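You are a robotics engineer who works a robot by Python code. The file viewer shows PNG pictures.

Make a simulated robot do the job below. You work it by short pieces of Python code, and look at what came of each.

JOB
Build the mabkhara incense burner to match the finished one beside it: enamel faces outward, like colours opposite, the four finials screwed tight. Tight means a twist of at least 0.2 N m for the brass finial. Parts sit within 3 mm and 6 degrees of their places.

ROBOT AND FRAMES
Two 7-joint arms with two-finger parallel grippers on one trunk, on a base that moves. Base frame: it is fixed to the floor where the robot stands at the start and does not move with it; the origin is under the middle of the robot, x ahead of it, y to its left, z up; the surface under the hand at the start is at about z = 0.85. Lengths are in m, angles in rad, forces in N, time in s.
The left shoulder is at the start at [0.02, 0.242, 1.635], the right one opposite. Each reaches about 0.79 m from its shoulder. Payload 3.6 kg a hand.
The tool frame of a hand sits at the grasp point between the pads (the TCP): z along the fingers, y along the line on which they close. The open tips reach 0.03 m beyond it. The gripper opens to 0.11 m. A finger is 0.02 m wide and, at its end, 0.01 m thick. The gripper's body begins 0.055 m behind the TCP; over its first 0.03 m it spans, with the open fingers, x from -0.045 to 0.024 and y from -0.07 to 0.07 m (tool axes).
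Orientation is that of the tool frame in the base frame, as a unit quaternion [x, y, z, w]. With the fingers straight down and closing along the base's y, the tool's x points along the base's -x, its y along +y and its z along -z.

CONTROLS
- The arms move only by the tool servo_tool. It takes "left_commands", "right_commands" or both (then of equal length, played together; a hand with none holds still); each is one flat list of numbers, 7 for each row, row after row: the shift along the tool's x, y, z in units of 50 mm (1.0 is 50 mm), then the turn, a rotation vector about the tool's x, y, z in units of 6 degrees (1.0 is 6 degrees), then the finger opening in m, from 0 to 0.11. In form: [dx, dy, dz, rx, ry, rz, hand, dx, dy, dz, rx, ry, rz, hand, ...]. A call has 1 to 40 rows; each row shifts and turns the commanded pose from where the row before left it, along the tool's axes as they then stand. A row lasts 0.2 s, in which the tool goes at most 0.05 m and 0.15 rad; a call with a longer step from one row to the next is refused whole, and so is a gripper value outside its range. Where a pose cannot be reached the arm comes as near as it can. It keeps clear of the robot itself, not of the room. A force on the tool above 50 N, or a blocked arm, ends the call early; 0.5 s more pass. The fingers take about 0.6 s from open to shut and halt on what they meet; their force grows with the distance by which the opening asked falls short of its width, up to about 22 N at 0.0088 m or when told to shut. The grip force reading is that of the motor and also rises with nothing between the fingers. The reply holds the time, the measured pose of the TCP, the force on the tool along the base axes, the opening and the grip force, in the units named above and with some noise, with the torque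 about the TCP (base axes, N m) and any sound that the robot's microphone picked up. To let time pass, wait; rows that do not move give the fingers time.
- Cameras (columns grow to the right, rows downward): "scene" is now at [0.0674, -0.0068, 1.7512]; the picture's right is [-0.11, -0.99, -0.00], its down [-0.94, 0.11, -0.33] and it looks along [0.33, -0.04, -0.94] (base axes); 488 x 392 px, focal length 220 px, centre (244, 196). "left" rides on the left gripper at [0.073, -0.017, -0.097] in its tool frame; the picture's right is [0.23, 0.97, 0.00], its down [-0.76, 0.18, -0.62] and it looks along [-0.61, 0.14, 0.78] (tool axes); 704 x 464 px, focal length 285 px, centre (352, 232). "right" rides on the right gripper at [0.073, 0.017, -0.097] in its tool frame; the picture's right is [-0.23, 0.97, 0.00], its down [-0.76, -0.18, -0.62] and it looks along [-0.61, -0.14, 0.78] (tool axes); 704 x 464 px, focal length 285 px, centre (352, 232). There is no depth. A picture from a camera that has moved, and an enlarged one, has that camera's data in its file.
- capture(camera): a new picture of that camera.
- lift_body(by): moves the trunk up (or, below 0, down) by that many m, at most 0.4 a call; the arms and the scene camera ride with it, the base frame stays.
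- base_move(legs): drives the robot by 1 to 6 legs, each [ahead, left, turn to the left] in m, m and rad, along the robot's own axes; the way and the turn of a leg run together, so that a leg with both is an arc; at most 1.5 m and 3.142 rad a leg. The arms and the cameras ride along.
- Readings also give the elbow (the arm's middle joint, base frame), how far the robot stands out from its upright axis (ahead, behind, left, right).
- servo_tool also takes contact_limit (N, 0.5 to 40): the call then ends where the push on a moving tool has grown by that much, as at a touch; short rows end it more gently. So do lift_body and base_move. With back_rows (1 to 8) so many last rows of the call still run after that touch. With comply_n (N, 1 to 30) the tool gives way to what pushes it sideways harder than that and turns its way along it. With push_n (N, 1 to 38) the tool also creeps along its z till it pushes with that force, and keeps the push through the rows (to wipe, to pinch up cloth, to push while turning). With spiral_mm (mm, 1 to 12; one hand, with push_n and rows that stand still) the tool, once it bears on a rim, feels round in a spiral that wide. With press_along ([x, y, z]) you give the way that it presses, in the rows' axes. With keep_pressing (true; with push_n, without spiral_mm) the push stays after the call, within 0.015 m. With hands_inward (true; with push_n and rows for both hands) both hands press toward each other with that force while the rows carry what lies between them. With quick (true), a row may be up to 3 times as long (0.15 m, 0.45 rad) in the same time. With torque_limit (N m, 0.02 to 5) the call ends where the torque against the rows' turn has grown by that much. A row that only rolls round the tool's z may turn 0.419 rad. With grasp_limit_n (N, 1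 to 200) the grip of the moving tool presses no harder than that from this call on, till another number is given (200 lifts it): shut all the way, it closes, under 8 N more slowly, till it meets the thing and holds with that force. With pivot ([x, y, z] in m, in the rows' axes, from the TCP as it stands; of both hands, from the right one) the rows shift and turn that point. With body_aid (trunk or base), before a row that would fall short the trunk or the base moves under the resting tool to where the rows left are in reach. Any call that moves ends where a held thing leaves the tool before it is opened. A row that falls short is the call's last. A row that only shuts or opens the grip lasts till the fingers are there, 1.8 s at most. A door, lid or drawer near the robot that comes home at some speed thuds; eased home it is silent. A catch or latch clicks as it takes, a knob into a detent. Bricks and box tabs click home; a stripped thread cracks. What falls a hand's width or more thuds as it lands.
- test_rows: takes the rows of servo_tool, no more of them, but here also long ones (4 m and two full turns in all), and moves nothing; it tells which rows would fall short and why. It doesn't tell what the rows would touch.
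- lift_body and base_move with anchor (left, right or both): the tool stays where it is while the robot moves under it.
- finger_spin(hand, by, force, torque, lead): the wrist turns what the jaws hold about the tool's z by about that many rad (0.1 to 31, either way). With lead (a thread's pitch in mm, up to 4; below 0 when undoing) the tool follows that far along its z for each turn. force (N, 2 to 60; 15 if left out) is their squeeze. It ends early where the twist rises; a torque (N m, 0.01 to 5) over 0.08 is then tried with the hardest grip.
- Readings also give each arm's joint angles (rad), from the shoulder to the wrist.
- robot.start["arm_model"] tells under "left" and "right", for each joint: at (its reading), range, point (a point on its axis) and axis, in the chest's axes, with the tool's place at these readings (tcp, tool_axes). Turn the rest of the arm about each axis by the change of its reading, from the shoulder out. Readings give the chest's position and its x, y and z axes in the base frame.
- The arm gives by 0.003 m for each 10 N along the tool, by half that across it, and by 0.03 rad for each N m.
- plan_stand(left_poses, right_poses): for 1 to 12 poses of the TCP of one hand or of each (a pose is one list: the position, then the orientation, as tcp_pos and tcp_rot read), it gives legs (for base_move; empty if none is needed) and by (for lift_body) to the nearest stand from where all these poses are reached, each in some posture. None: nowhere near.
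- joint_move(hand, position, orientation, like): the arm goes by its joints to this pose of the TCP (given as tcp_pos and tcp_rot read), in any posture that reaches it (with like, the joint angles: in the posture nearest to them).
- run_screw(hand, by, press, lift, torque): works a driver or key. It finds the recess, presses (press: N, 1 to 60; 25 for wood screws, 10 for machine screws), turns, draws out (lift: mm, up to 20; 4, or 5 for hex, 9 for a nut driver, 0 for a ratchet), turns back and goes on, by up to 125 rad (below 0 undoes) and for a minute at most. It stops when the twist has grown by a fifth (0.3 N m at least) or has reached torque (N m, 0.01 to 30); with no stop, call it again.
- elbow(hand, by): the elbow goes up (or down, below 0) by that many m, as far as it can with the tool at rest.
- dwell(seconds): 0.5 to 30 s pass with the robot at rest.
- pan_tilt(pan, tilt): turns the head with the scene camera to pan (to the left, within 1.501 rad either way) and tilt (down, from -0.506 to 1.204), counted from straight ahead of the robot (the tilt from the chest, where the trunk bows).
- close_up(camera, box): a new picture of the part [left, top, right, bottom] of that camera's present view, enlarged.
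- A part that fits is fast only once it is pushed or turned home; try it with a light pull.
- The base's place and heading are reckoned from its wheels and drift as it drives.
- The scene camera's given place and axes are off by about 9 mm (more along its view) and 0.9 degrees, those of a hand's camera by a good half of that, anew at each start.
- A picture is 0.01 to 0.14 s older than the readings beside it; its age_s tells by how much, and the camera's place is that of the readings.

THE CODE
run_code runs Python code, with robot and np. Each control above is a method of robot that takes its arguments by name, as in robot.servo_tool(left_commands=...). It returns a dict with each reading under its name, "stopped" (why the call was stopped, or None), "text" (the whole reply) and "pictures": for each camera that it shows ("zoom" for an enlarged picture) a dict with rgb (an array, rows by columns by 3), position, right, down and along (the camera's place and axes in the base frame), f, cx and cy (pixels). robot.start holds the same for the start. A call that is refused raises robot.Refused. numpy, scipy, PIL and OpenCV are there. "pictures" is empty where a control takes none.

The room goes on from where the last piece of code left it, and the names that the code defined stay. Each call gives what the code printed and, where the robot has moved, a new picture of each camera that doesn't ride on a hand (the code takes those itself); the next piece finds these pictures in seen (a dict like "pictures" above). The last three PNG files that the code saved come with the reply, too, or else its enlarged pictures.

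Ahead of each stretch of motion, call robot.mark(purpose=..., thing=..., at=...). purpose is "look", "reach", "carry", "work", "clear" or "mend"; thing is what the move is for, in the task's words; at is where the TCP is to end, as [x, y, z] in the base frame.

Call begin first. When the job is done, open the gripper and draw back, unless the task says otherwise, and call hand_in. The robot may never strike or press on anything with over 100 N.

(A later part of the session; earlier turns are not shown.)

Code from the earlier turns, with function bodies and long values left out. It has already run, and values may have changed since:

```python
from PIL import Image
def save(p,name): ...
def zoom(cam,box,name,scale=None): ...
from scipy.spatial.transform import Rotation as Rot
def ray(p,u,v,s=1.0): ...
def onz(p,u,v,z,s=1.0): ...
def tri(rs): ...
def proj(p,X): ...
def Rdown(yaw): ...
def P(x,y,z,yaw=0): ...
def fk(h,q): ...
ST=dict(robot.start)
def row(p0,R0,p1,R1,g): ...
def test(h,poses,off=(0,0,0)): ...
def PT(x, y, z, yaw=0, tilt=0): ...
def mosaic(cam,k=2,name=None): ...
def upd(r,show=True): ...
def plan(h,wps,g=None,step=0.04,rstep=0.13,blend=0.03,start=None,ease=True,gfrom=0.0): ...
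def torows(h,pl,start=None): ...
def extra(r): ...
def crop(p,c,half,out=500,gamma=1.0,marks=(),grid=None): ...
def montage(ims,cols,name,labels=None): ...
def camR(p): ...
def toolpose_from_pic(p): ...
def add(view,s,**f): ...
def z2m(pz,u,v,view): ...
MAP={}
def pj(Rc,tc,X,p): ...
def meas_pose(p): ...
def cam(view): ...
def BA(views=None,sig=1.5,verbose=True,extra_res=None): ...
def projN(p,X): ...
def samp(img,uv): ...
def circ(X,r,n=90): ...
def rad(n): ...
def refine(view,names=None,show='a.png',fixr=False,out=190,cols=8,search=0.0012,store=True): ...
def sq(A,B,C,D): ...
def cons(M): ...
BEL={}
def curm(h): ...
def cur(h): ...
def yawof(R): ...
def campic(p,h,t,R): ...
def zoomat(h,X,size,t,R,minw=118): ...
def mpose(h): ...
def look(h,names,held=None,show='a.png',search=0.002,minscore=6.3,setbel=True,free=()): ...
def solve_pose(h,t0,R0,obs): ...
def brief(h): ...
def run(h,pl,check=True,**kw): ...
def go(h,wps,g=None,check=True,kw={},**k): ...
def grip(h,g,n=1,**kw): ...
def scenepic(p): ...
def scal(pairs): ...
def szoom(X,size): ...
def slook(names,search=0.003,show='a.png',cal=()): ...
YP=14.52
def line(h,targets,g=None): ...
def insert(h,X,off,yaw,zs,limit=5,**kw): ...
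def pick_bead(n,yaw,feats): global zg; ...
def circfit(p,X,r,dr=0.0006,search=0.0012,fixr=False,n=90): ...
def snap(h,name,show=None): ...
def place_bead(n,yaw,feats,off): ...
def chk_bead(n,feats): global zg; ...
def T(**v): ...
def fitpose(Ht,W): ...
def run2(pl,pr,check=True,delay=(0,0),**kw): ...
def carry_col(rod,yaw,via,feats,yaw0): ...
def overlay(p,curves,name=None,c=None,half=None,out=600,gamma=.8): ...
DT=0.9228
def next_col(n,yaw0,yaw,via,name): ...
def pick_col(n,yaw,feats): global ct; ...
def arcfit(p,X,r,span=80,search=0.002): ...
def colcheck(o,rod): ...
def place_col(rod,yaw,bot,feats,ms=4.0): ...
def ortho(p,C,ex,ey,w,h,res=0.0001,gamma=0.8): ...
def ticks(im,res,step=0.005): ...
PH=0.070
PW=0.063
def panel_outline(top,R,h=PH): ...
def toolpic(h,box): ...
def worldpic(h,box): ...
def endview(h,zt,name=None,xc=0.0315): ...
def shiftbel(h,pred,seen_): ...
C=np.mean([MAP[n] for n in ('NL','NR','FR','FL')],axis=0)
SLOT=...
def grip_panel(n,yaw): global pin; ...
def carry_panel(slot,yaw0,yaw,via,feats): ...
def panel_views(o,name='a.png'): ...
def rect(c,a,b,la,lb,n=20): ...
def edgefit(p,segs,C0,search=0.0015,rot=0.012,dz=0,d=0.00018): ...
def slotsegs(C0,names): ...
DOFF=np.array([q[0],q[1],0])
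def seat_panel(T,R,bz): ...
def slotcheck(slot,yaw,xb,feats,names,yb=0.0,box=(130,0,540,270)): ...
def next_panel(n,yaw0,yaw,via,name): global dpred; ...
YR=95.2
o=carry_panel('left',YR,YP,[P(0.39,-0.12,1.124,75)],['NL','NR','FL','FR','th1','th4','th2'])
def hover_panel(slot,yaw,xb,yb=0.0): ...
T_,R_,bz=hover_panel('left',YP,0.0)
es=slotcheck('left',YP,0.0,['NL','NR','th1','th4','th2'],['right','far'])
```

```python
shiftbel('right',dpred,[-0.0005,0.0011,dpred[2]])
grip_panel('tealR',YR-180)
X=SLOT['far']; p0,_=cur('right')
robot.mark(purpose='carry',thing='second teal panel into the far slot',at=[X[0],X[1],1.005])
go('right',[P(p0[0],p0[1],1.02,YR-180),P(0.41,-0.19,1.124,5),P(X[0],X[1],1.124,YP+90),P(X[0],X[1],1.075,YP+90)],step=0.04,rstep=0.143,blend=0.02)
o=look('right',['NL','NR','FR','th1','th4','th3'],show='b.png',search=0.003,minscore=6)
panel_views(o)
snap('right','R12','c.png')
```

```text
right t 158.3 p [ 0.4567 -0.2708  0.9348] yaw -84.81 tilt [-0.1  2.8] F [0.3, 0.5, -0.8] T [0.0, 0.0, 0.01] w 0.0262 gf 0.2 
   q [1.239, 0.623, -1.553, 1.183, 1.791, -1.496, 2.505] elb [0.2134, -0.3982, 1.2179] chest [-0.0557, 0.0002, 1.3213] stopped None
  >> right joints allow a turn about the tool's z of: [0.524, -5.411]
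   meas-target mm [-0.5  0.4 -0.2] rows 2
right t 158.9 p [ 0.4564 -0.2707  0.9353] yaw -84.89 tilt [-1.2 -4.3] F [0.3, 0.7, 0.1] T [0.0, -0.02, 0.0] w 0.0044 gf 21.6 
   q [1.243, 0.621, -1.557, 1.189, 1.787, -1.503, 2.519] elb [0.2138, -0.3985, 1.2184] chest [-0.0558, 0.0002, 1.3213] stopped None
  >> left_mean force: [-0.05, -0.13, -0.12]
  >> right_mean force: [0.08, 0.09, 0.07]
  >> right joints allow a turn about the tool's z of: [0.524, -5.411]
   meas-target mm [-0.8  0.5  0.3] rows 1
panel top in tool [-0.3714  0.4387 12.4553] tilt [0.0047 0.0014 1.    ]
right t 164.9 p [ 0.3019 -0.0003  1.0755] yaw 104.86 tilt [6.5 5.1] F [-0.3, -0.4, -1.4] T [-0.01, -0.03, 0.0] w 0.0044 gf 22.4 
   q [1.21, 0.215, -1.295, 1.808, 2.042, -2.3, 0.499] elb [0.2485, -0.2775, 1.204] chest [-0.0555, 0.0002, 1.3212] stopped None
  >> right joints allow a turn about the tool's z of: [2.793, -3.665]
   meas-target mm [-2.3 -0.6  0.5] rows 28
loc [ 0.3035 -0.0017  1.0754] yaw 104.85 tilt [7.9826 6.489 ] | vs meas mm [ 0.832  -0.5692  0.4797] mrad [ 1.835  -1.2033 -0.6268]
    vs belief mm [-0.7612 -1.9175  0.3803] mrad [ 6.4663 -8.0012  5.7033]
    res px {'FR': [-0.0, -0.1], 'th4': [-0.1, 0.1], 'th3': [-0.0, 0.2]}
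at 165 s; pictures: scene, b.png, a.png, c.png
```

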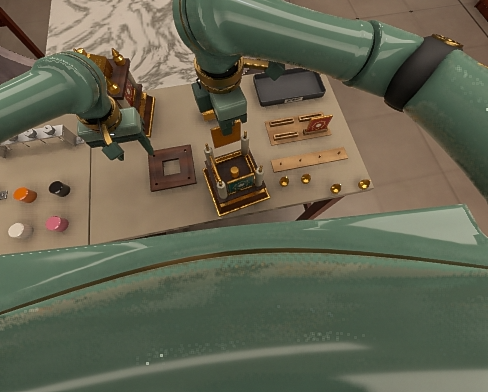

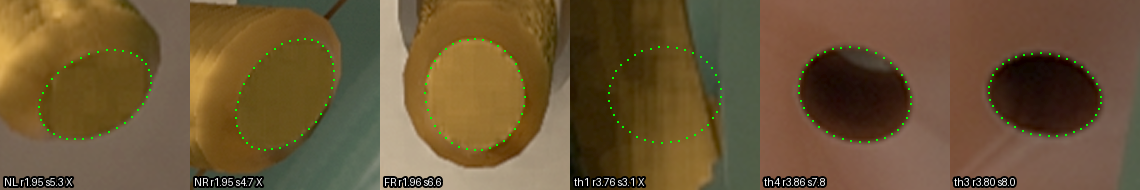

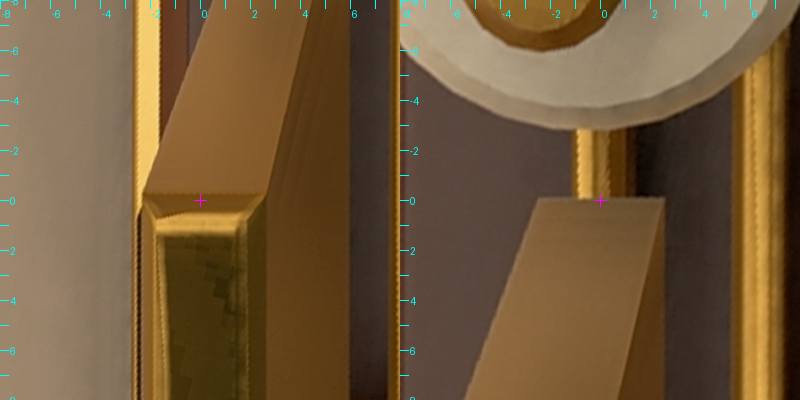

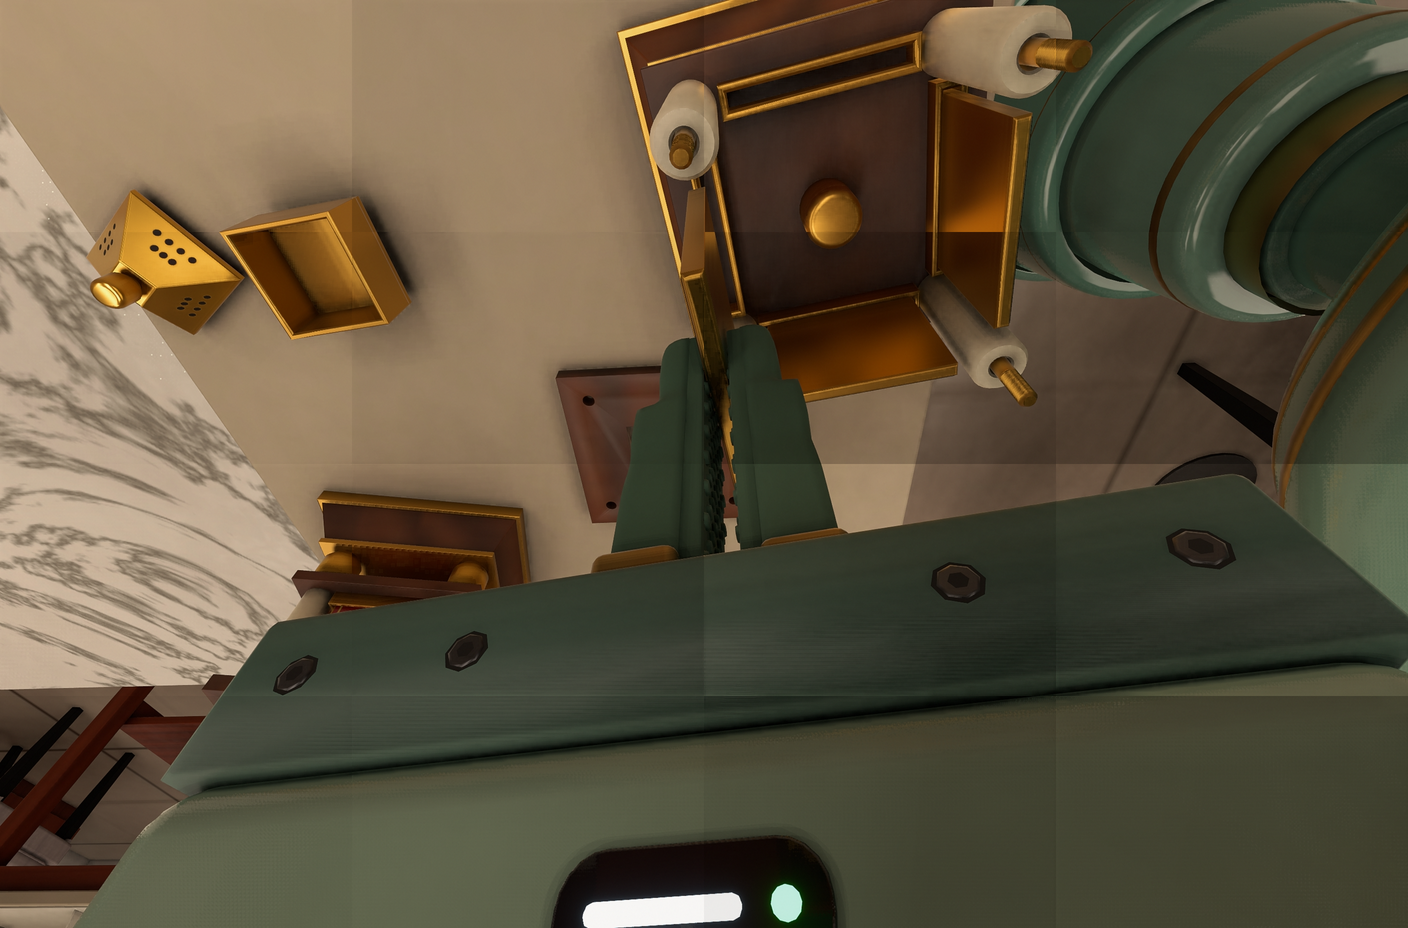

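```python
def soften(h,Rt,gain=0.5):
    t,R=BEL[h]; e=(R*Rt.inv()).as_rotvec(); BEL[h]=(t,Rot.from_rotvec(e*gain)*Rt)
soften('right',Rdown(np.radians(YP+90)))
T_,R_,bz=hover_panel('far',YP+90,0.00025)
es=slotcheck('far',YP+90,0.00025,['FR','NR','th4','th3'],['right','near'],box=(250,0,620,244))
if np.abs(es[:,:2]).max()<0.0013:
    soften('right',R_)
    dz=seat_panel(T_,R_,bz)
    save(worldpic('right',[200,20,520,230]),'c.png')
```

```text
right t 166.1 p [0.3031 0.0015 1.0197] yaw 104.79 tilt [0.9 4.4] F [0.2, -1.0, -0.1] T [0.0, 0.03, 0.01] w 0.0044 gf 21.7 
   q [1.045, 0.199, -1.279, 1.744, 1.838, -2.255, 0.379] elb [0.2284, -0.2763, 1.1586] chest [-0.0555, 0.0001, 1.3215] stopped None
  >> right joints allow a turn about the tool's z of: [2.793, -3.491]
   meas-target mm [-0.8  1.4  0.2] rows 4
loc [0.3042 0.0005 1.0193] yaw 104.72 tilt [1.8446 4.3802] | vs meas mm [ 0.431  -0.0882  0.0389] mrad [-0.0476 -0.4559 -1.5405]
    vs belief mm [ 0.2742  0.3695 -0.2005] mrad [ 4.377  -1.8521  3.4317]
    res px {'th4': [-0.1, -0.0]}
deck seen off by mm, mrad [-0.374   0.4938 -0.7271] s 5.9
bottom corner - slot (along, across, below) mm [-0.0632 -0.9662 -3.6808]
bottom corner - slot (along, across, below) mm [-0.0622 -0.7038 -3.9182]
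right t 167.9 p [0.3039 0.0006 1.0055] yaw 104.79 tilt [-0.9 -4.4] F [-0.2, -1.6, 5.6] T [0.05, 0.02, -0.01] w 0.0044 gf 21.6 
   q [1.018, 0.192, -1.285, 1.721, 1.791, -2.238, 0.349] elb [0.2252, -0.2704, 1.15] chest [-0.0557, -0.0001, 1.3216] stopped None
  >> right joints allow a turn about the tool's z of: [2.793, -3.491]
   meas-target mm [0.  0.5 2. ] rows 8
above seat mm 0.24472817364751265
at 168 s; pictures: scene, a.png, c.png
```

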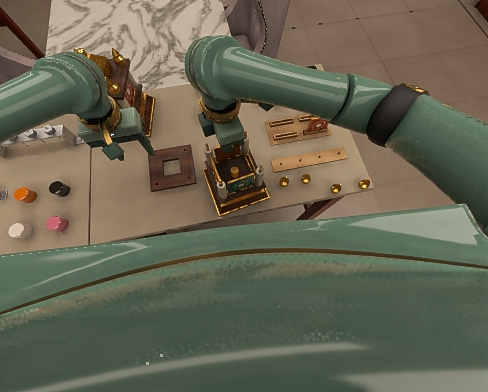

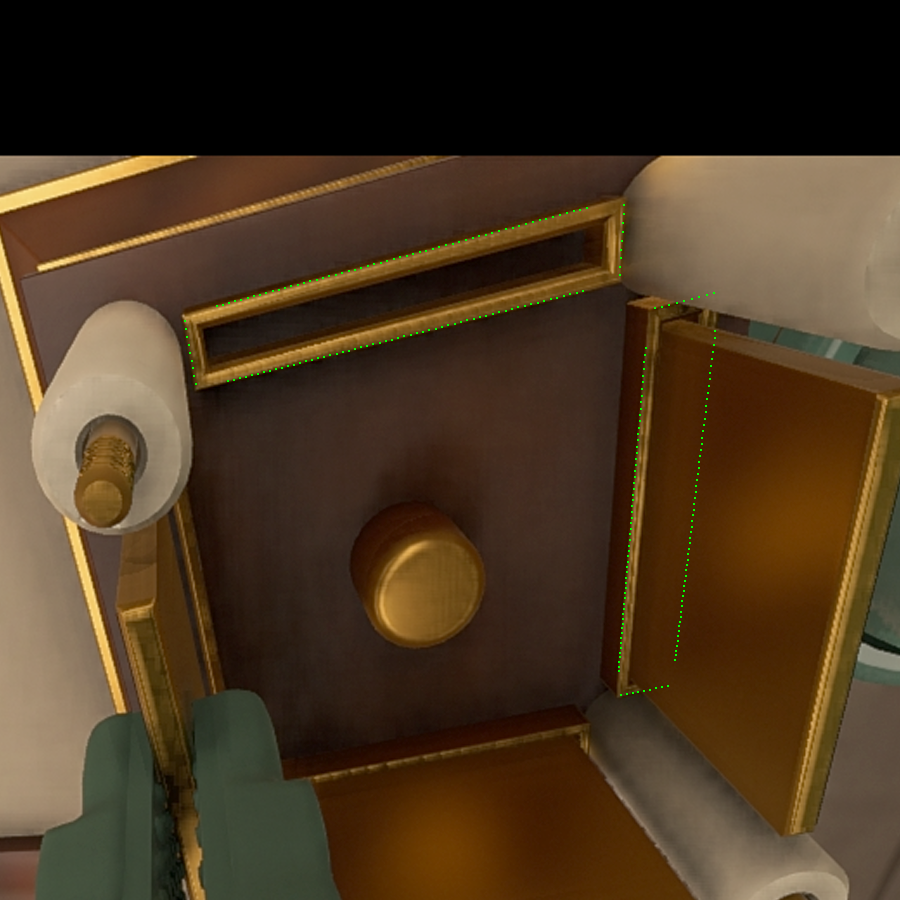

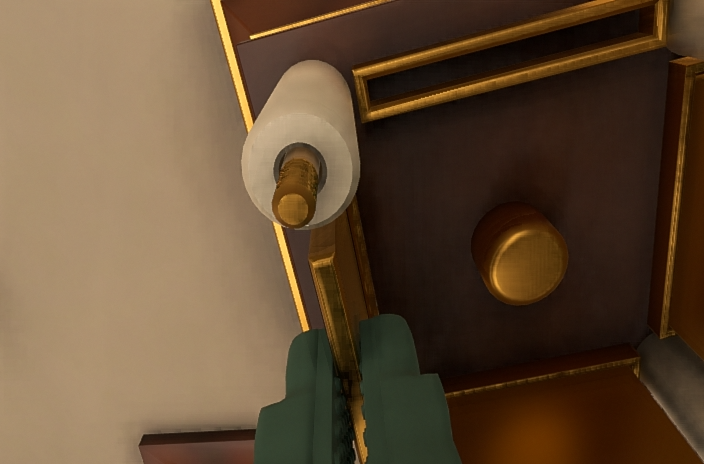

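```python
next_panel('redR',YP+90,YR,[P(0.36,-0.14,1.07,100)],'second red panel')
zs=zoom('scene',[195,130,285,220],'a.png',2.5)
snap('right','R13','c.png')
```

```text
right t 169.3 p [0.3036 0.001  1.0052] yaw 104.70 tilt [-2.1 -6. ] F [0.1, -0.6, 0.3] T [-0.02, 0.01, 0.02] w 0.0268 gf 0.0 
   q [1.021, 0.19, -1.286, 1.717, 1.796, -2.238, 0.351] elb [0.2269, -0.2748, 1.1526] chest [-0.0556, 0.0002, 1.3215] stopped None
  >> left_mean force: [0.13, -0.1, 0.05]
  >> right_mean force: [0.05, 0.04, -0.13]
  >> right joints allow a turn about the tool's z of: [2.793, -3.491]
   meas-target mm [-0.3  0.9  1.7] rows 1
right t 172.3 p [ 0.4055 -0.2757  0.968 ] yaw 95.11 tilt [2.8 0.1] F [0.2, -0.3, 1.0] T [-0.02, 0.0, 0.02] w 0.0268 gf 0.1 
   q [0.808, 0.679, -0.852, 1.545, 1.642, -2.039, -0.368] elb [0.1539, -0.421, 1.1497] chest [-0.0563, -0.0002, 1.3243] stopped None
  >> right joints allow a turn about the tool's z of: [3.316, -2.618]
   meas-target mm [-1.4 -0.1  0. ] rows 12
panel top in tool [-0.0348 -2.0844 44.9337]
at 172 s; pictures: scene, b.png, a.png, c.png
```

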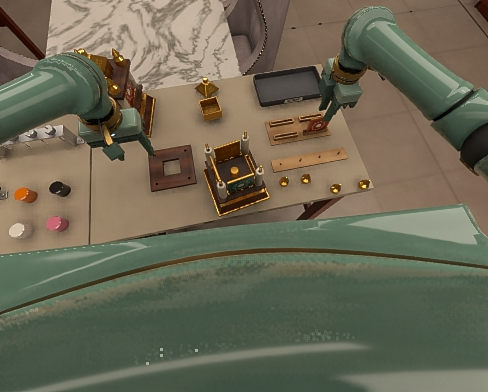

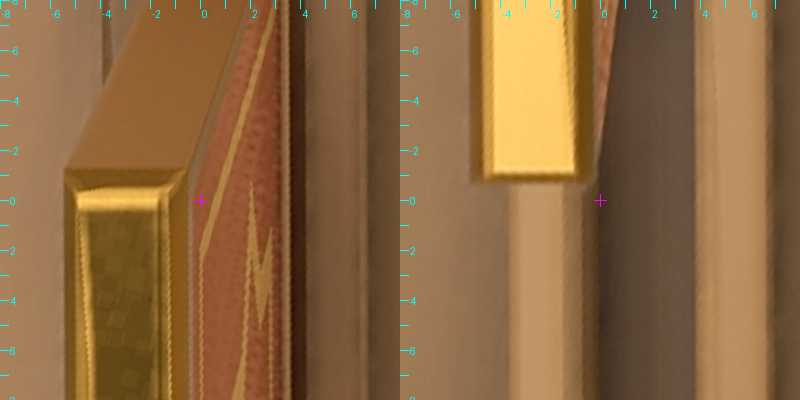

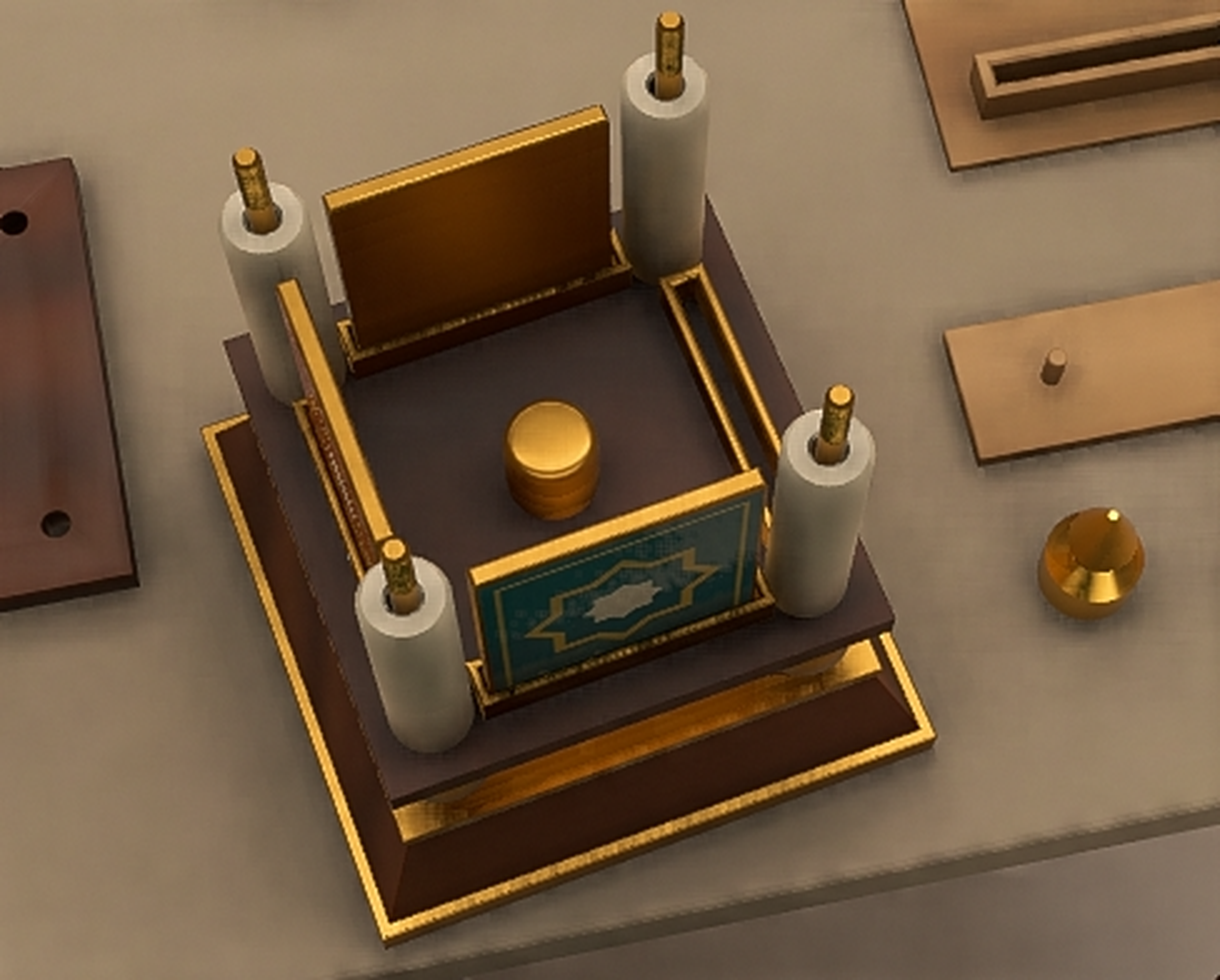

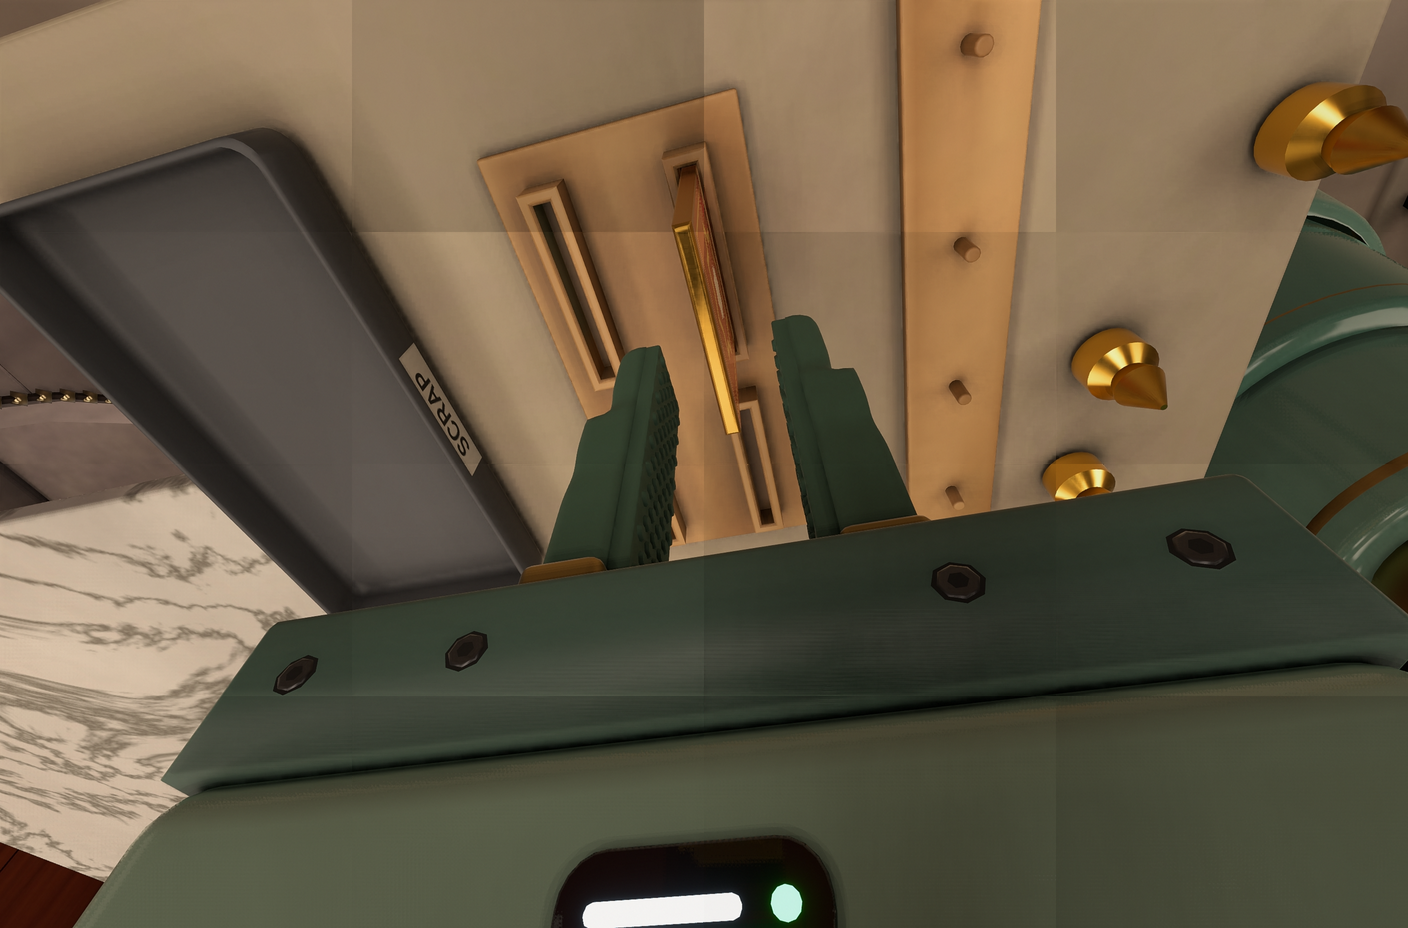

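```python
shiftbel('right',dpred,[0.0009,-0.00285,dpred[2]])
grip_panel('redR',YR)
X=SLOT['right']; p0,_=cur('right')
robot.mark(purpose='carry',thing='second red panel into the right slot',at=[X[0],X[1],1.005])
go('right',[P(p0[0],p0[1],1.02,YR),P(0.35,-0.19,1.124,140),P(X[0],X[1],1.124,YP+180),P(X[0],X[1],1.075,YP+180)],step=0.04,rstep=0.14,blend=0.02)
o=look('right',['NL','FL','FR'],show='b.png',search=0.003,minscore=5)
panel_views(o)
snap('right','R14','c.png')
```

```text
right t 173.1 p [ 0.4067 -0.2748  0.9356] yaw 95.11 tilt [-4.2 -1.6] F [-0.8, -0.5, 0.2] T [0.02, 0.01, 0.03] w 0.0268 gf 0.1 
   q [0.773, 0.635, -0.853, 1.452, 1.552, -1.953, -0.463] elb [0.152, -0.4107, 1.138] chest [-0.0565, -0.0002, 1.3243] stopped None
  >> right joints allow a turn about the tool's z of: [3.491, -2.443]
   meas-target mm [-0.2  0.8  0.6] rows 2
right t 173.7 p [ 0.4077 -0.2753  0.9355] yaw 95.68 tilt [-5.7 -0.3] F [-1.0, -0.3, -0.1] T [-0.01, -0.01, 0.02] w 0.0041 gf 22.4 
   q [0.773, 0.634, -0.853, 1.449, 1.55, -1.951, -0.473] elb [0.152, -0.4107, 1.138] chest [-0.0563, -0.0001, 1.3243] stopped None
  >> left_mean force: [-0.04, -0.16, 0.14]
  >> right_mean force: [0.06, -0.17, 0.35]
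  >> right joints allow a turn about the tool's z of: [3.491, -2.443]
   meas-target mm [0.8 0.3 0.5] rows 1
panel top in tool [ 0.0126  1.0424 11.5825] tilt [ 0.     -0.0069  1.    ]
right t 177.6 p [ 0.2733 -0.0544  1.0753] yaw -165.86 tilt [ 4.2 -1.5] F [0.0, -0.1, -1.0] T [-0.02, 0.01, 0.02] w 0.0041 gf 21.7 
   q [1.108, 0.37, -1.22, 2.042, 2.131, -2.445, -0.923] elb [0.2309, -0.3272, 1.1847] chest [-0.0555, 0.0004, 1.3227] stopped None
  >> right joints allow a turn about the tool's z of: [4.363, -2.269]
   meas-target mm [2.1 1.4 0.3] rows 17
loc [ 0.2723 -0.0543  1.0747] yaw -165.89 tilt [3.5217 0.1116] | vs meas mm [-0.2779  0.593   0.2836] mrad [ 0.3809  0.0358 -0.388 ]
    vs belief mm [ 1.1281  1.569  -0.2754] mrad [ 0.1243 -3.5213 -7.2335]
    res px {'FL': [-0.0, -0.0], 'FR': [0.0, 0.0]}
at 178 s; pictures: scene, b.png, a.png, c.png
```

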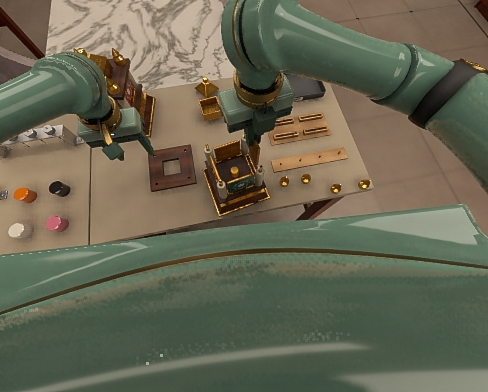

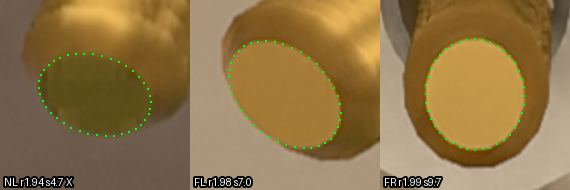

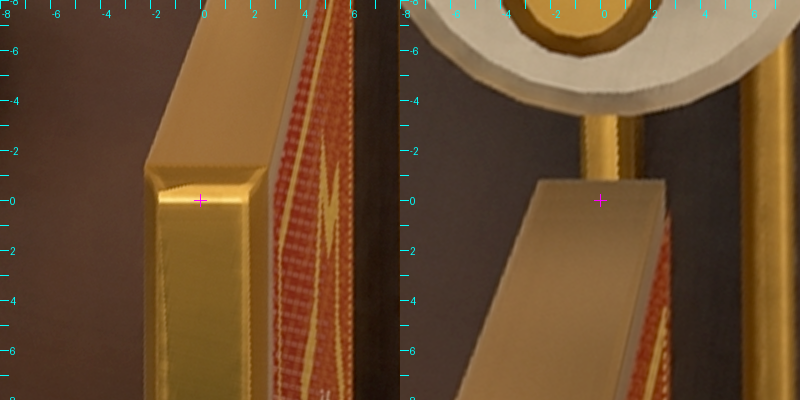

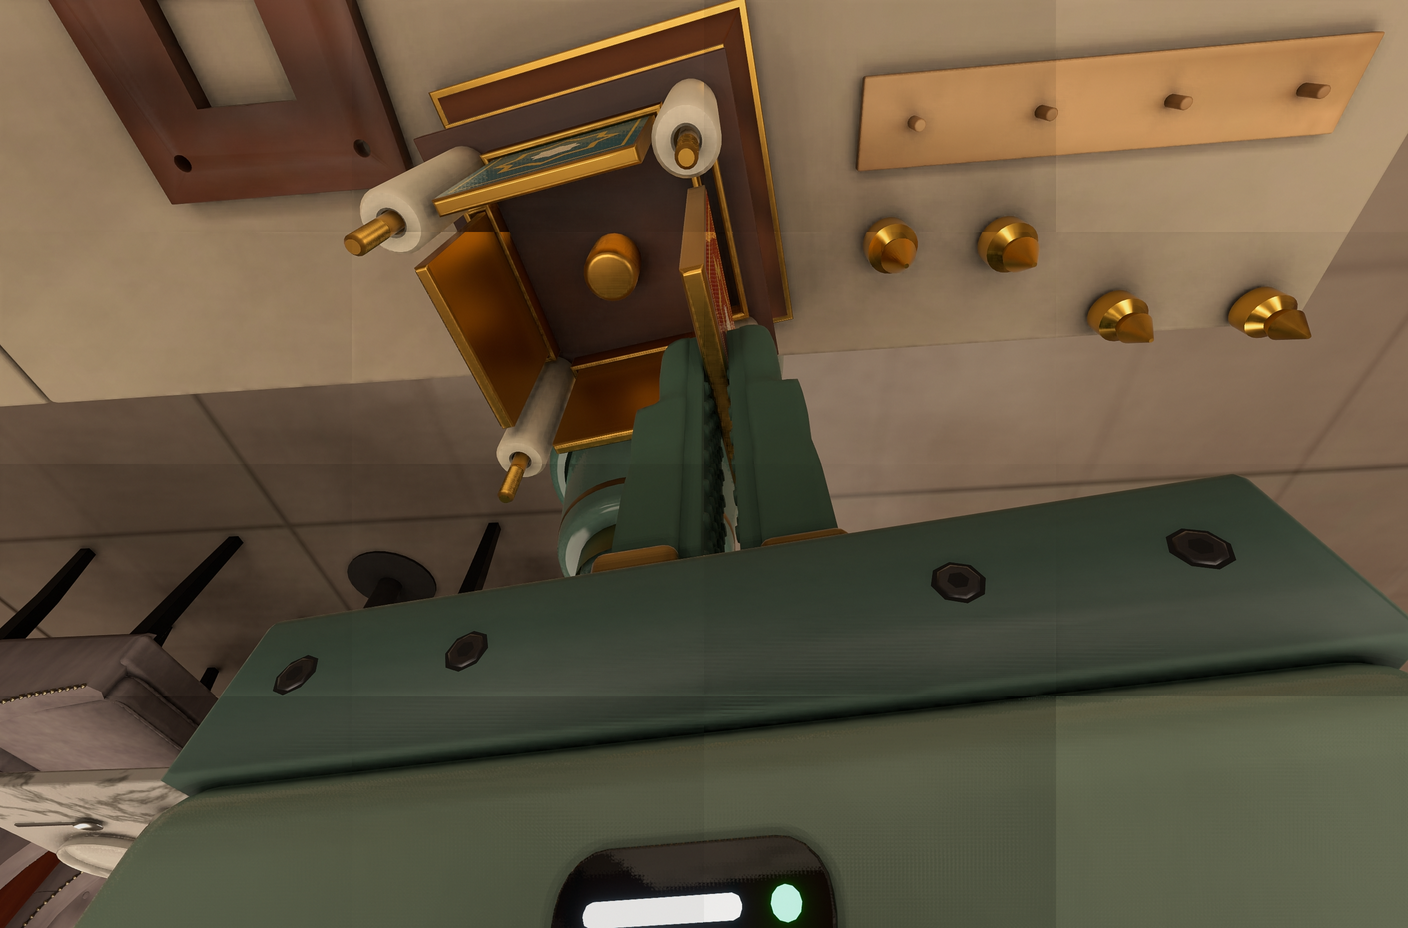

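```python
soften('right',Rdown(np.radians(YP+180)))
T_,R_,bz=hover_panel('right',YP+180,0.00095)
o=look('right',['FL','FR','th1','th2'],show='b.png',search=0.003,minscore=5.8)
X=SLOT['right']+DOFF; es=np.array([R_.inv().apply(o['t']+o['R'].apply([0.00095+sx*PW/2,0,bz])-(np.array([X[0],X[1],0.933])+R_.apply([sx*PW/2,0,0]))) for sx in(1,-1)]); print(es*1000)
pw=worldpic('right',[200,0,520,211]); C0=np.array([C[0],C[1],0.9325])+DOFF
overlay(pw,[np.linspace(a,b,30) for a,b in slotsegs(C0,['right','far','left','near'])],'a.png',out=900,half=260)
if np.abs(es[:,:2]).max()<0.0013 and len(o['obs'])>=2:
    soften('right',R_)
    dz=seat_panel(T_,R_,bz)
    save(worldpic('right',[200,20,520,230]),'c.png')
```

```text
right t 178.8 p [ 0.2709 -0.0572  1.0184] yaw -165.52 tilt [-0.3  2. ] F [0.0, 0.2, -1.0] T [0.01, 0.02, -0.01] w 0.0041 gf 21.8 
   q [0.92, 0.37, -1.189, 1.998, 1.909, -2.417, -1.066] elb [0.1998, -0.3304, 1.1337] chest [-0.0555, 0.0002, 1.3227] stopped None
  >> right joints allow a turn about the tool's z of: [4.189, -2.094]
   meas-target mm [ 0.9 -0.7 -0.2] rows 4
loc [ 0.2714 -0.0578  1.019 ] yaw -165.58 tilt [ 0.6452 -0.2363] | vs meas mm [0.8537 0.5467 0.9473] mrad [-0.5859 -0.1817 -0.9551]
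    vs belief mm [ 1.4192 -1.3478  0.4219] mrad [-0.2358 -0.6454 -1.7102]
    res px {'FL': [-0.1, 0.1], 'FR': [0.0, -0.1], 'th1': [0.2, -0.0], 'th2': [-0.0, -0.1]}
[[ 1.082   1.7479 -4.4403]
 [ 1.0821  1.6402 -4.4046]]
at 179 s; pictures: scene, b.png, a.png
```

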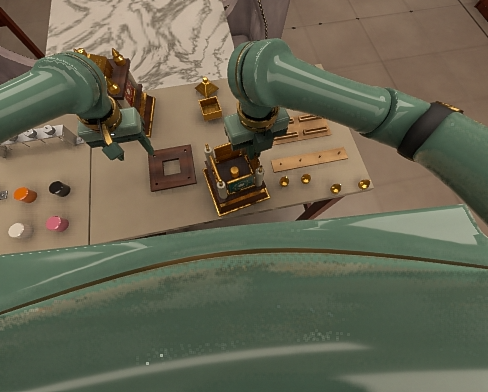

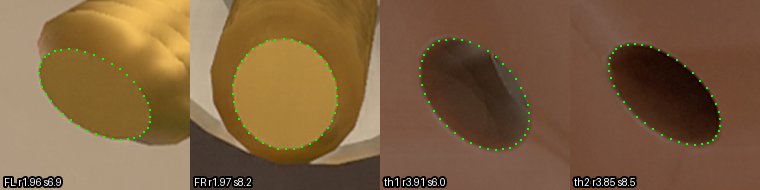

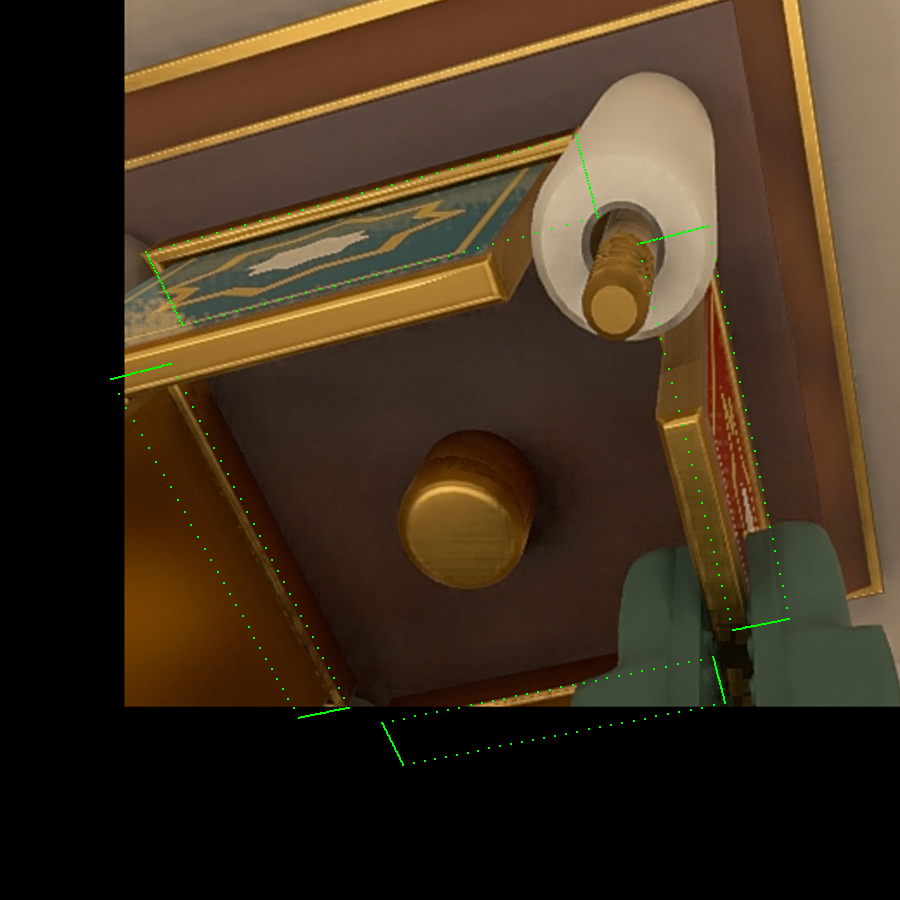

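```python
soften('right',R_)
zf=DT+bz
r=run('right',line('right',[([T_[0],T_[1],z],R_) for z in [0.933+bz+0.0035]+list(np.arange(0.933+bz+0.002,zf-0.0025,-0.002))]),contact_limit=6)
print('above seat mm',(ST['right_tcp_pos'][2]-zf)*1000)
save(worldpic('right',[200,20,520,230]),'c.png')
```

```text
right t 181.4 p [ 0.2703 -0.0561  1.0043] yaw -165.52 tilt [-0.3  2. ] F [0.5, 0.0, -0.2] T [0.01, -0.01, -0.02] w 0.0041 gf 21.7 
   q [0.862, 0.354, -1.168, 1.977, 1.855, -2.424, -1.1] elb [0.1902, -0.3245, 1.1219] chest [-0.0557, 0.0002, 1.3228] stopped stopped in row 9 (right hand): the force on the tool changed by as much as was asked; the commanded pose now lies on the row's line, as far along as the tool got
  >> right joints allow a turn about the tool's z of: [4.189, -2.094]
  >> stopped in row 9 (right hand): the force on the tool changed by as much as was asked; the commanded pose now lies on the row's line, as far along as the tool got
   meas-target mm [0.3 0.4 1.7] rows 9
above seat mm -0.08250171542467655
at 181 s; pictures: scene, c.png
```

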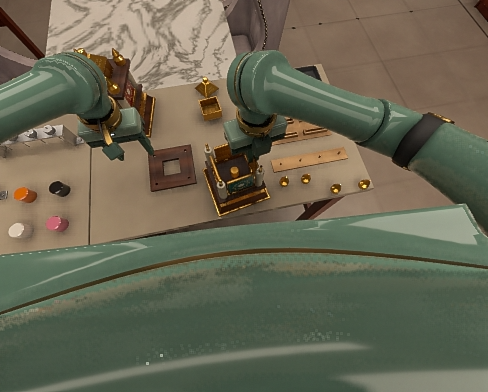

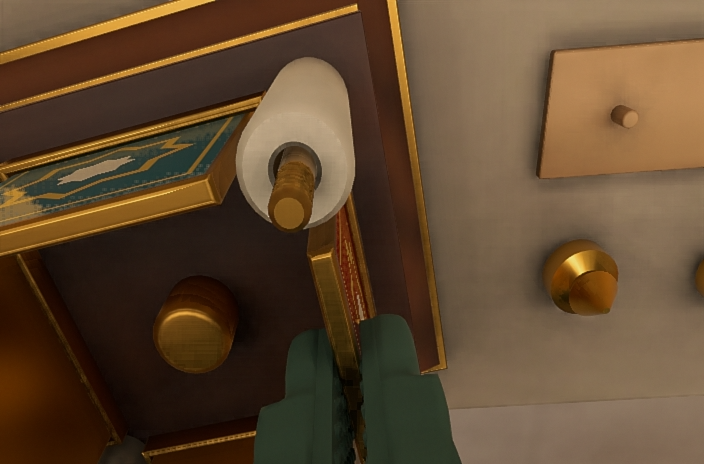

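```python
K=np.mean([MAP['th%d'%i] for i in (1,2,3,4)],axis=0); dd=MAP['th4']-MAP['th1']; YT=np.degrees(np.arctan2(dd[1],dd[0])); print(K,YT)
UT=np.array([np.cos(np.radians(YT)),np.sin(np.radians(YT)),0]); VT=np.array([-UT[1],UT[0],0])
a=ticks(ortho(cam('L2'),K,VT,UT,0.15,0.15,res=0.0002),0.0002); b=ticks(ortho(cam('L1'),K,VT,UT,0.15,0.15,res=0.0002),0.0002)
montage([a,b],2,'a.png')
# side faces for the thickness
ims=[ticks(ortho(cam(v),K-0.064*UT+[0,0,-0.005],VT,[0,0,-1],0.14,0.024,res=0.0001,gamma=.6),0.0001,0.002) for v in ('L5','L3')]
ims.append(ticks(ortho(cam('L9'),K+0.0225*UT+[0,0,-0.005],VT,[0,0,-1],0.14,0.024,res=0.0001,gamma=.6),0.0001,0.002))
montage(ims,1,'b.png')
for n,v in dict(fin1=dict(R6=(1301,85),R9=(1197,327),R14=(908,265),R11=(318,196),L10=(423,55),R5=(1001,372)),fin2=dict(R9=(1279,100),R14=(1035,265),R11=(182,196),R5=(1032,186),R13=(1164,406),R3=(839,30)),fin3=dict(R14=(1150,339),L8=(289,430),L3=(48,617),L2=(163,504)),fin4=dict(R14=(1308,334),L8=(249,508),R3=(433,37))).items():
    MAP[n],e=T(**v); print(n,MAP[n],e)
ims=[]
for n,v in (('fin1','L3'),('fin2','L3'),('fin2','R13'),('fin1','R9')):
    p=cam(v); d=MAP[n]-p['position']; d[2]=0; d/=np.linalg.norm(d)
    ims.append(ticks(ortho(p,np.array([MAP[n][0],MAP[n][1],0.870]),[d[1],-d[0],0],[0,0,-1],0.04,0.07,res=0.0001),0.0001))
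montage(ims,4,'c.png')
```

```text
[0.3313 0.1692 0.8591] 5.317745815095807
fin1 [ 0.2484 -0.1502  0.8907] [0.0002, 0.0003, 0.0009, 0.0002, 0.0003, 0.0004]
fin2 [ 0.2502 -0.2133  0.8906] [0.0002, 0.0002, 0.0001, 0.0006, 0.0004, 0.0002]
fin3 [ 0.2115 -0.29    0.8918] [0.0015, 0.0003, 0.0012, 0.0008]
fin4 [ 0.2152 -0.3751  0.8886] [0.001, 0.001, 0.0003]
at 181 s; pictures: a.png, b.png, c.png
```

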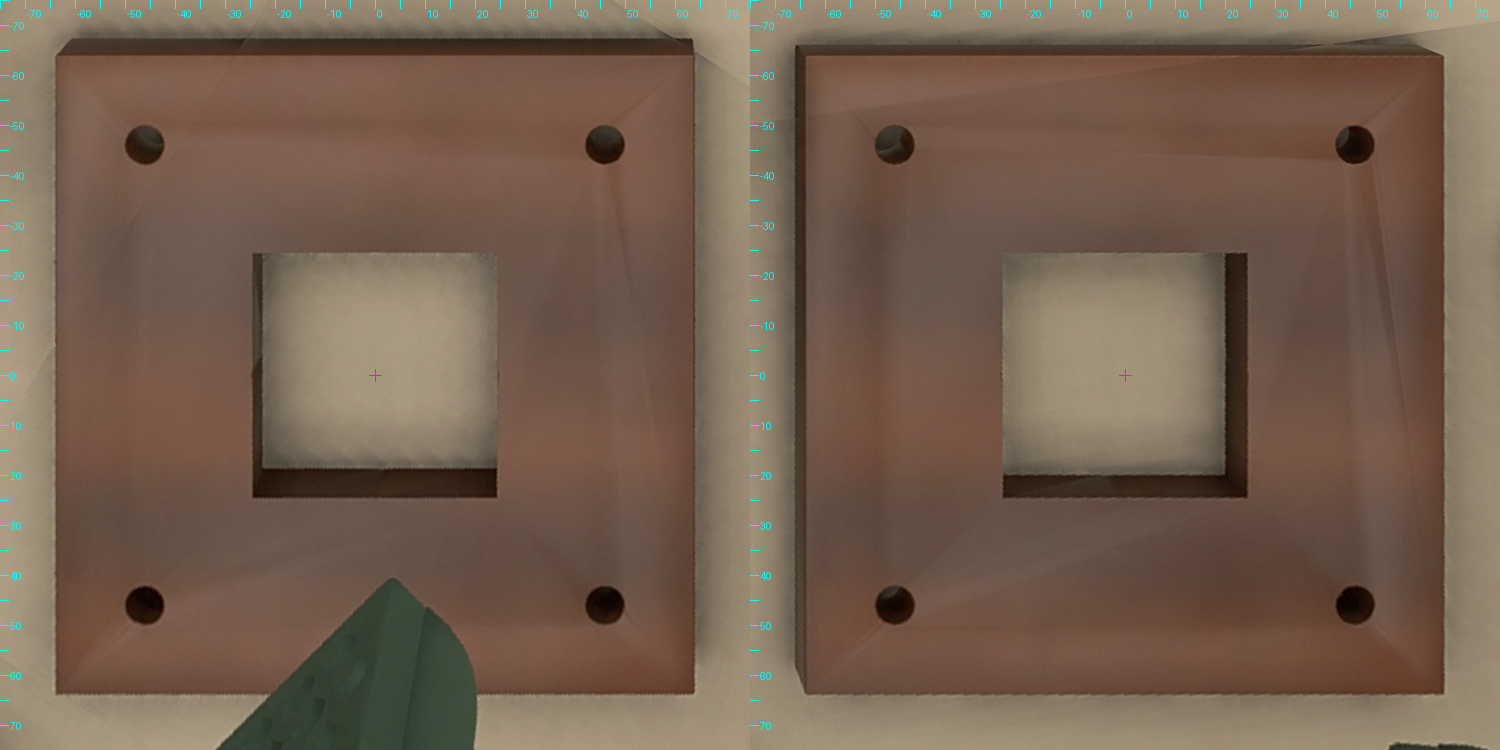

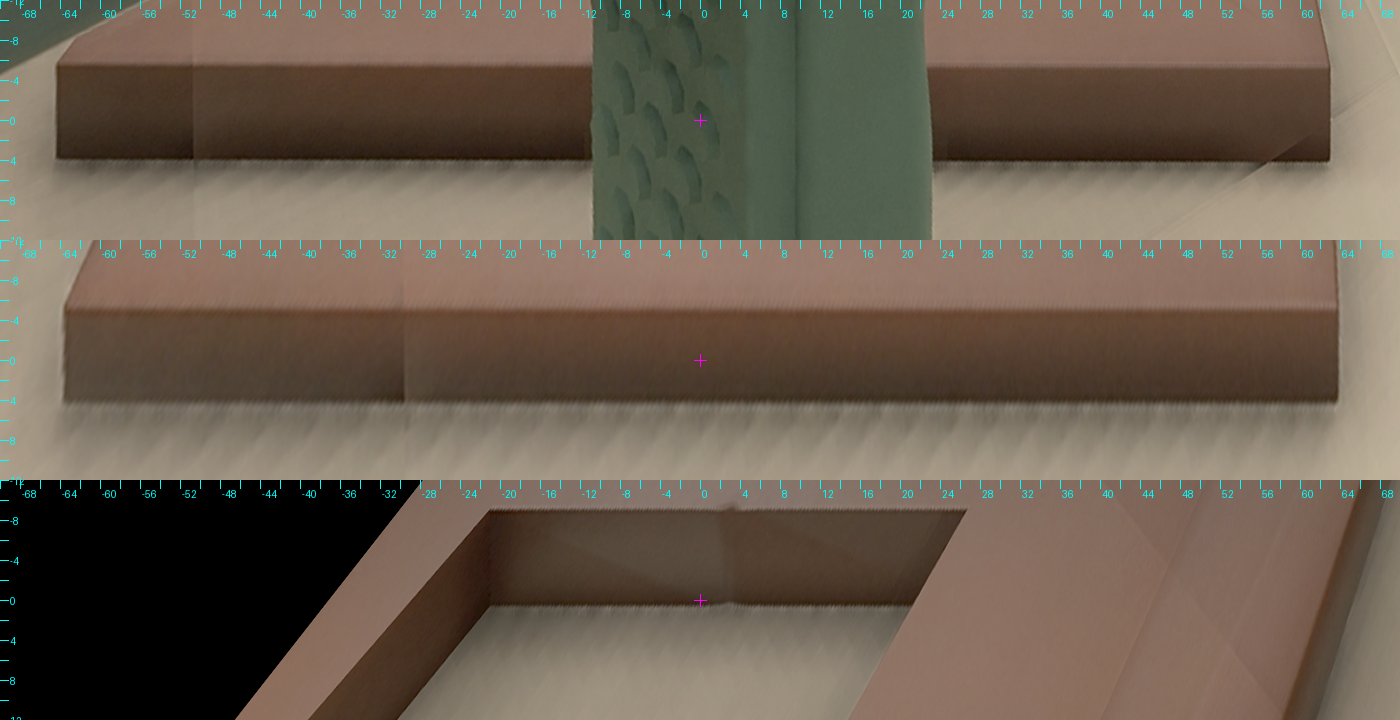

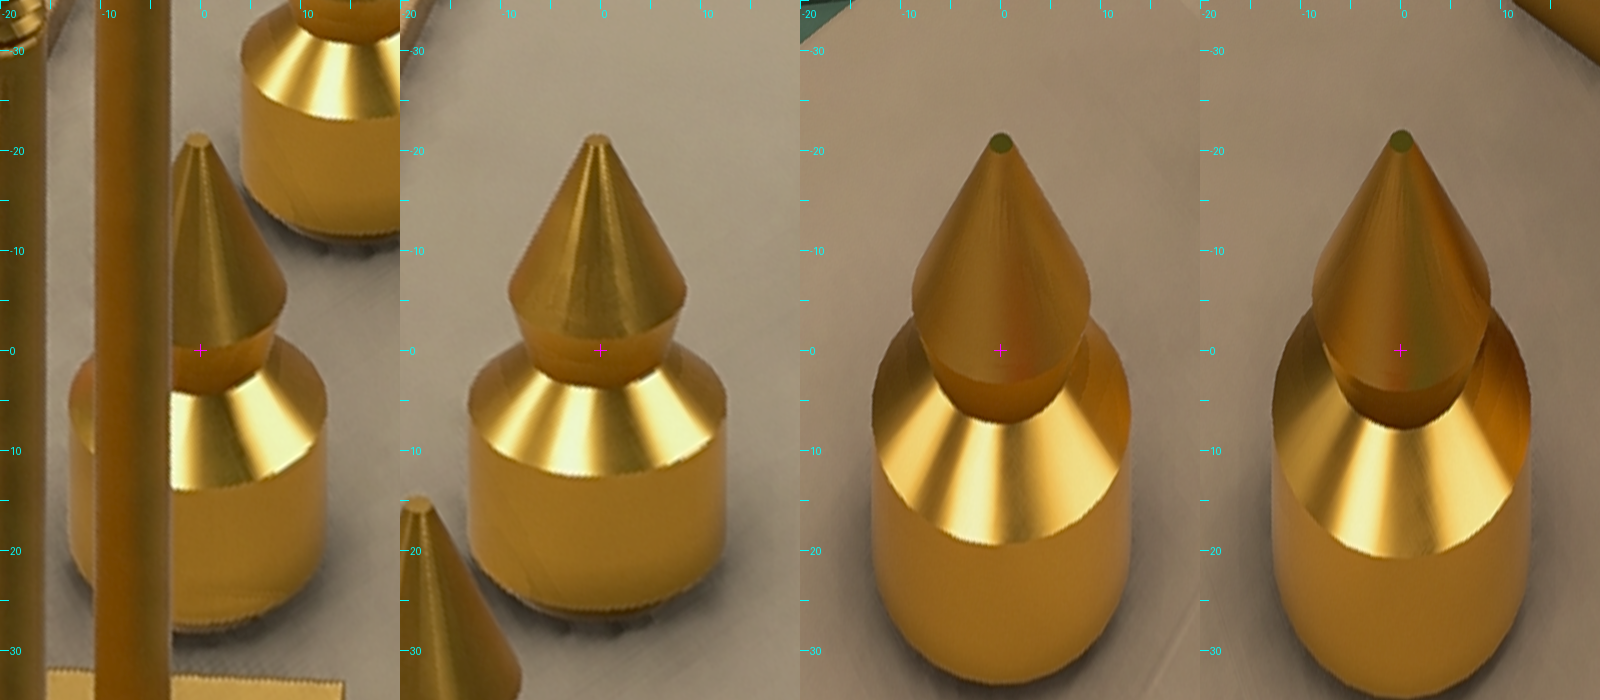

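```python
p0,_=cur('right')
robot.mark(purpose='clear',thing='second red panel',at=[p0[0],p0[1],1.065])
grip('right',0.026)
G=K+0.0441*VT; f=MAP['fin2']
o=look('left',['th1','th2','th3','th4'],show=None,search=0.004,minscore=5.5)
robot.mark(purpose='reach',thing='top plate (left hand) and first finial (right hand)',at=[G[0],G[1],0.8815])
pr=plan('right',[P(p0[0],p0[1],1.072,YP+180),P(0.258,-0.16,1.06,170),P(f[0],f[1],1.0,150),P(f[0],f[1],0.945,150)],g=0.044,gfrom=0.4,blend=0.02)
pl=plan('left',[P(G[0],G[1],0.94,YT),P(G[0],G[1],0.897,YT)],step=0.02,blend=0.015)
r=run2(pl,pr,delay=(3,0))
o=look('left',['th1','th2','th3','th4'],show='b.png',search=0.004,minscore=5.5)
Image.fromarray(o['pic']['rgb']).save('a.png')
zs=zoom('scene',[195,130,285,220],'c.png',2.5)
```

```text
right t 181.9 p [ 0.2686 -0.0556  1.0055] yaw -165.52 tilt [-0.3  2. ] F [0.6, 0.5, -0.1] T [0.01, -0.03, 0.03] w 0.0262 gf 0.0 
   q [0.862, 0.354, -1.169, 1.979, 1.854, -2.424, -1.098] elb [0.1887, -0.3239, 1.1218] chest [-0.0556, 0.0002, 1.3229] stopped None
  >> left_mean force: [0.44, -0.37, -0.12]
  >> right_mean force: [0.4, -0.04, -0.58]
  >> right joints allow a turn about the tool's z of: [4.189, -2.094]
   meas-target mm [-1.7  0.5  1.2] rows 1
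loc [0.3255 0.2269 0.9803] yaw 5.59 tilt [-4.9545 -2.8322] | vs meas mm [0.5364 0.0361 0.8381] mrad [-0.231  -0.6216 -1.4372]
    res px {'th1': [-0.0, -0.1], 'th2': [0.0, 0.1], 'th3': [0.0, 0.2], 'th4': [-0.0, 0.1]}
  >> left joints allow a turn about the tool's z of: [4.538, -1.396]
  >> right joints allow a turn about the tool's z of: [3.84, -2.094]
left t 184.6 p [0.327  0.2134 0.897 ] yaw 5.04 tilt [ 4.1 -1.8] F [0.0, 0.2, -0.8] T [0.04, -0.01, -0.02] w 0.0617 gf 0.0 
   q [0.855, 0.742, -1.304, 1.738, 1.482, -1.667, 1.566] elb [0.1477, 0.4281, 1.1533] chest [-0.0549, 0.0006, 1.323] stopped None
   meas-target mm [-0.2  0.3  0. ]
right t 184.6 p [ 0.2516 -0.2147  0.9471] yaw 149.73 tilt [-2.5 -1.4] F [-0.8, 0.4, 0.2] T [-0.01, 0.01, 0.0] w 0.044 gf 0.0 
   q [0.59, 0.84, -1.014, 2.129, 1.559, -2.018, -0.873] elb [0.0901, -0.4536, 1.1366] chest [-0.0549, 0.0006, 1.323] stopped None
   meas-target mm [ 1.4 -1.4  2.1]
loc [0.3273 0.2138 0.8978] yaw 5.05 tilt [ 3.929  -2.1035] | vs meas mm [-0.472   0.0495  0.5251] mrad [ 0.0323 -0.0749 -0.3442]
    vs belief mm [0.0574 0.7104 0.7759] mrad [-2.0945 -3.9339 -4.6079]
    res px {'th1': [-0.0, -0.2], 'th2': [-0.1, 0.1], 'th3': [0.1, 0.1], 'th4': [0.1, 0.1]}
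at 185 s; pictures: scene, b.png, a.png, c.png
```

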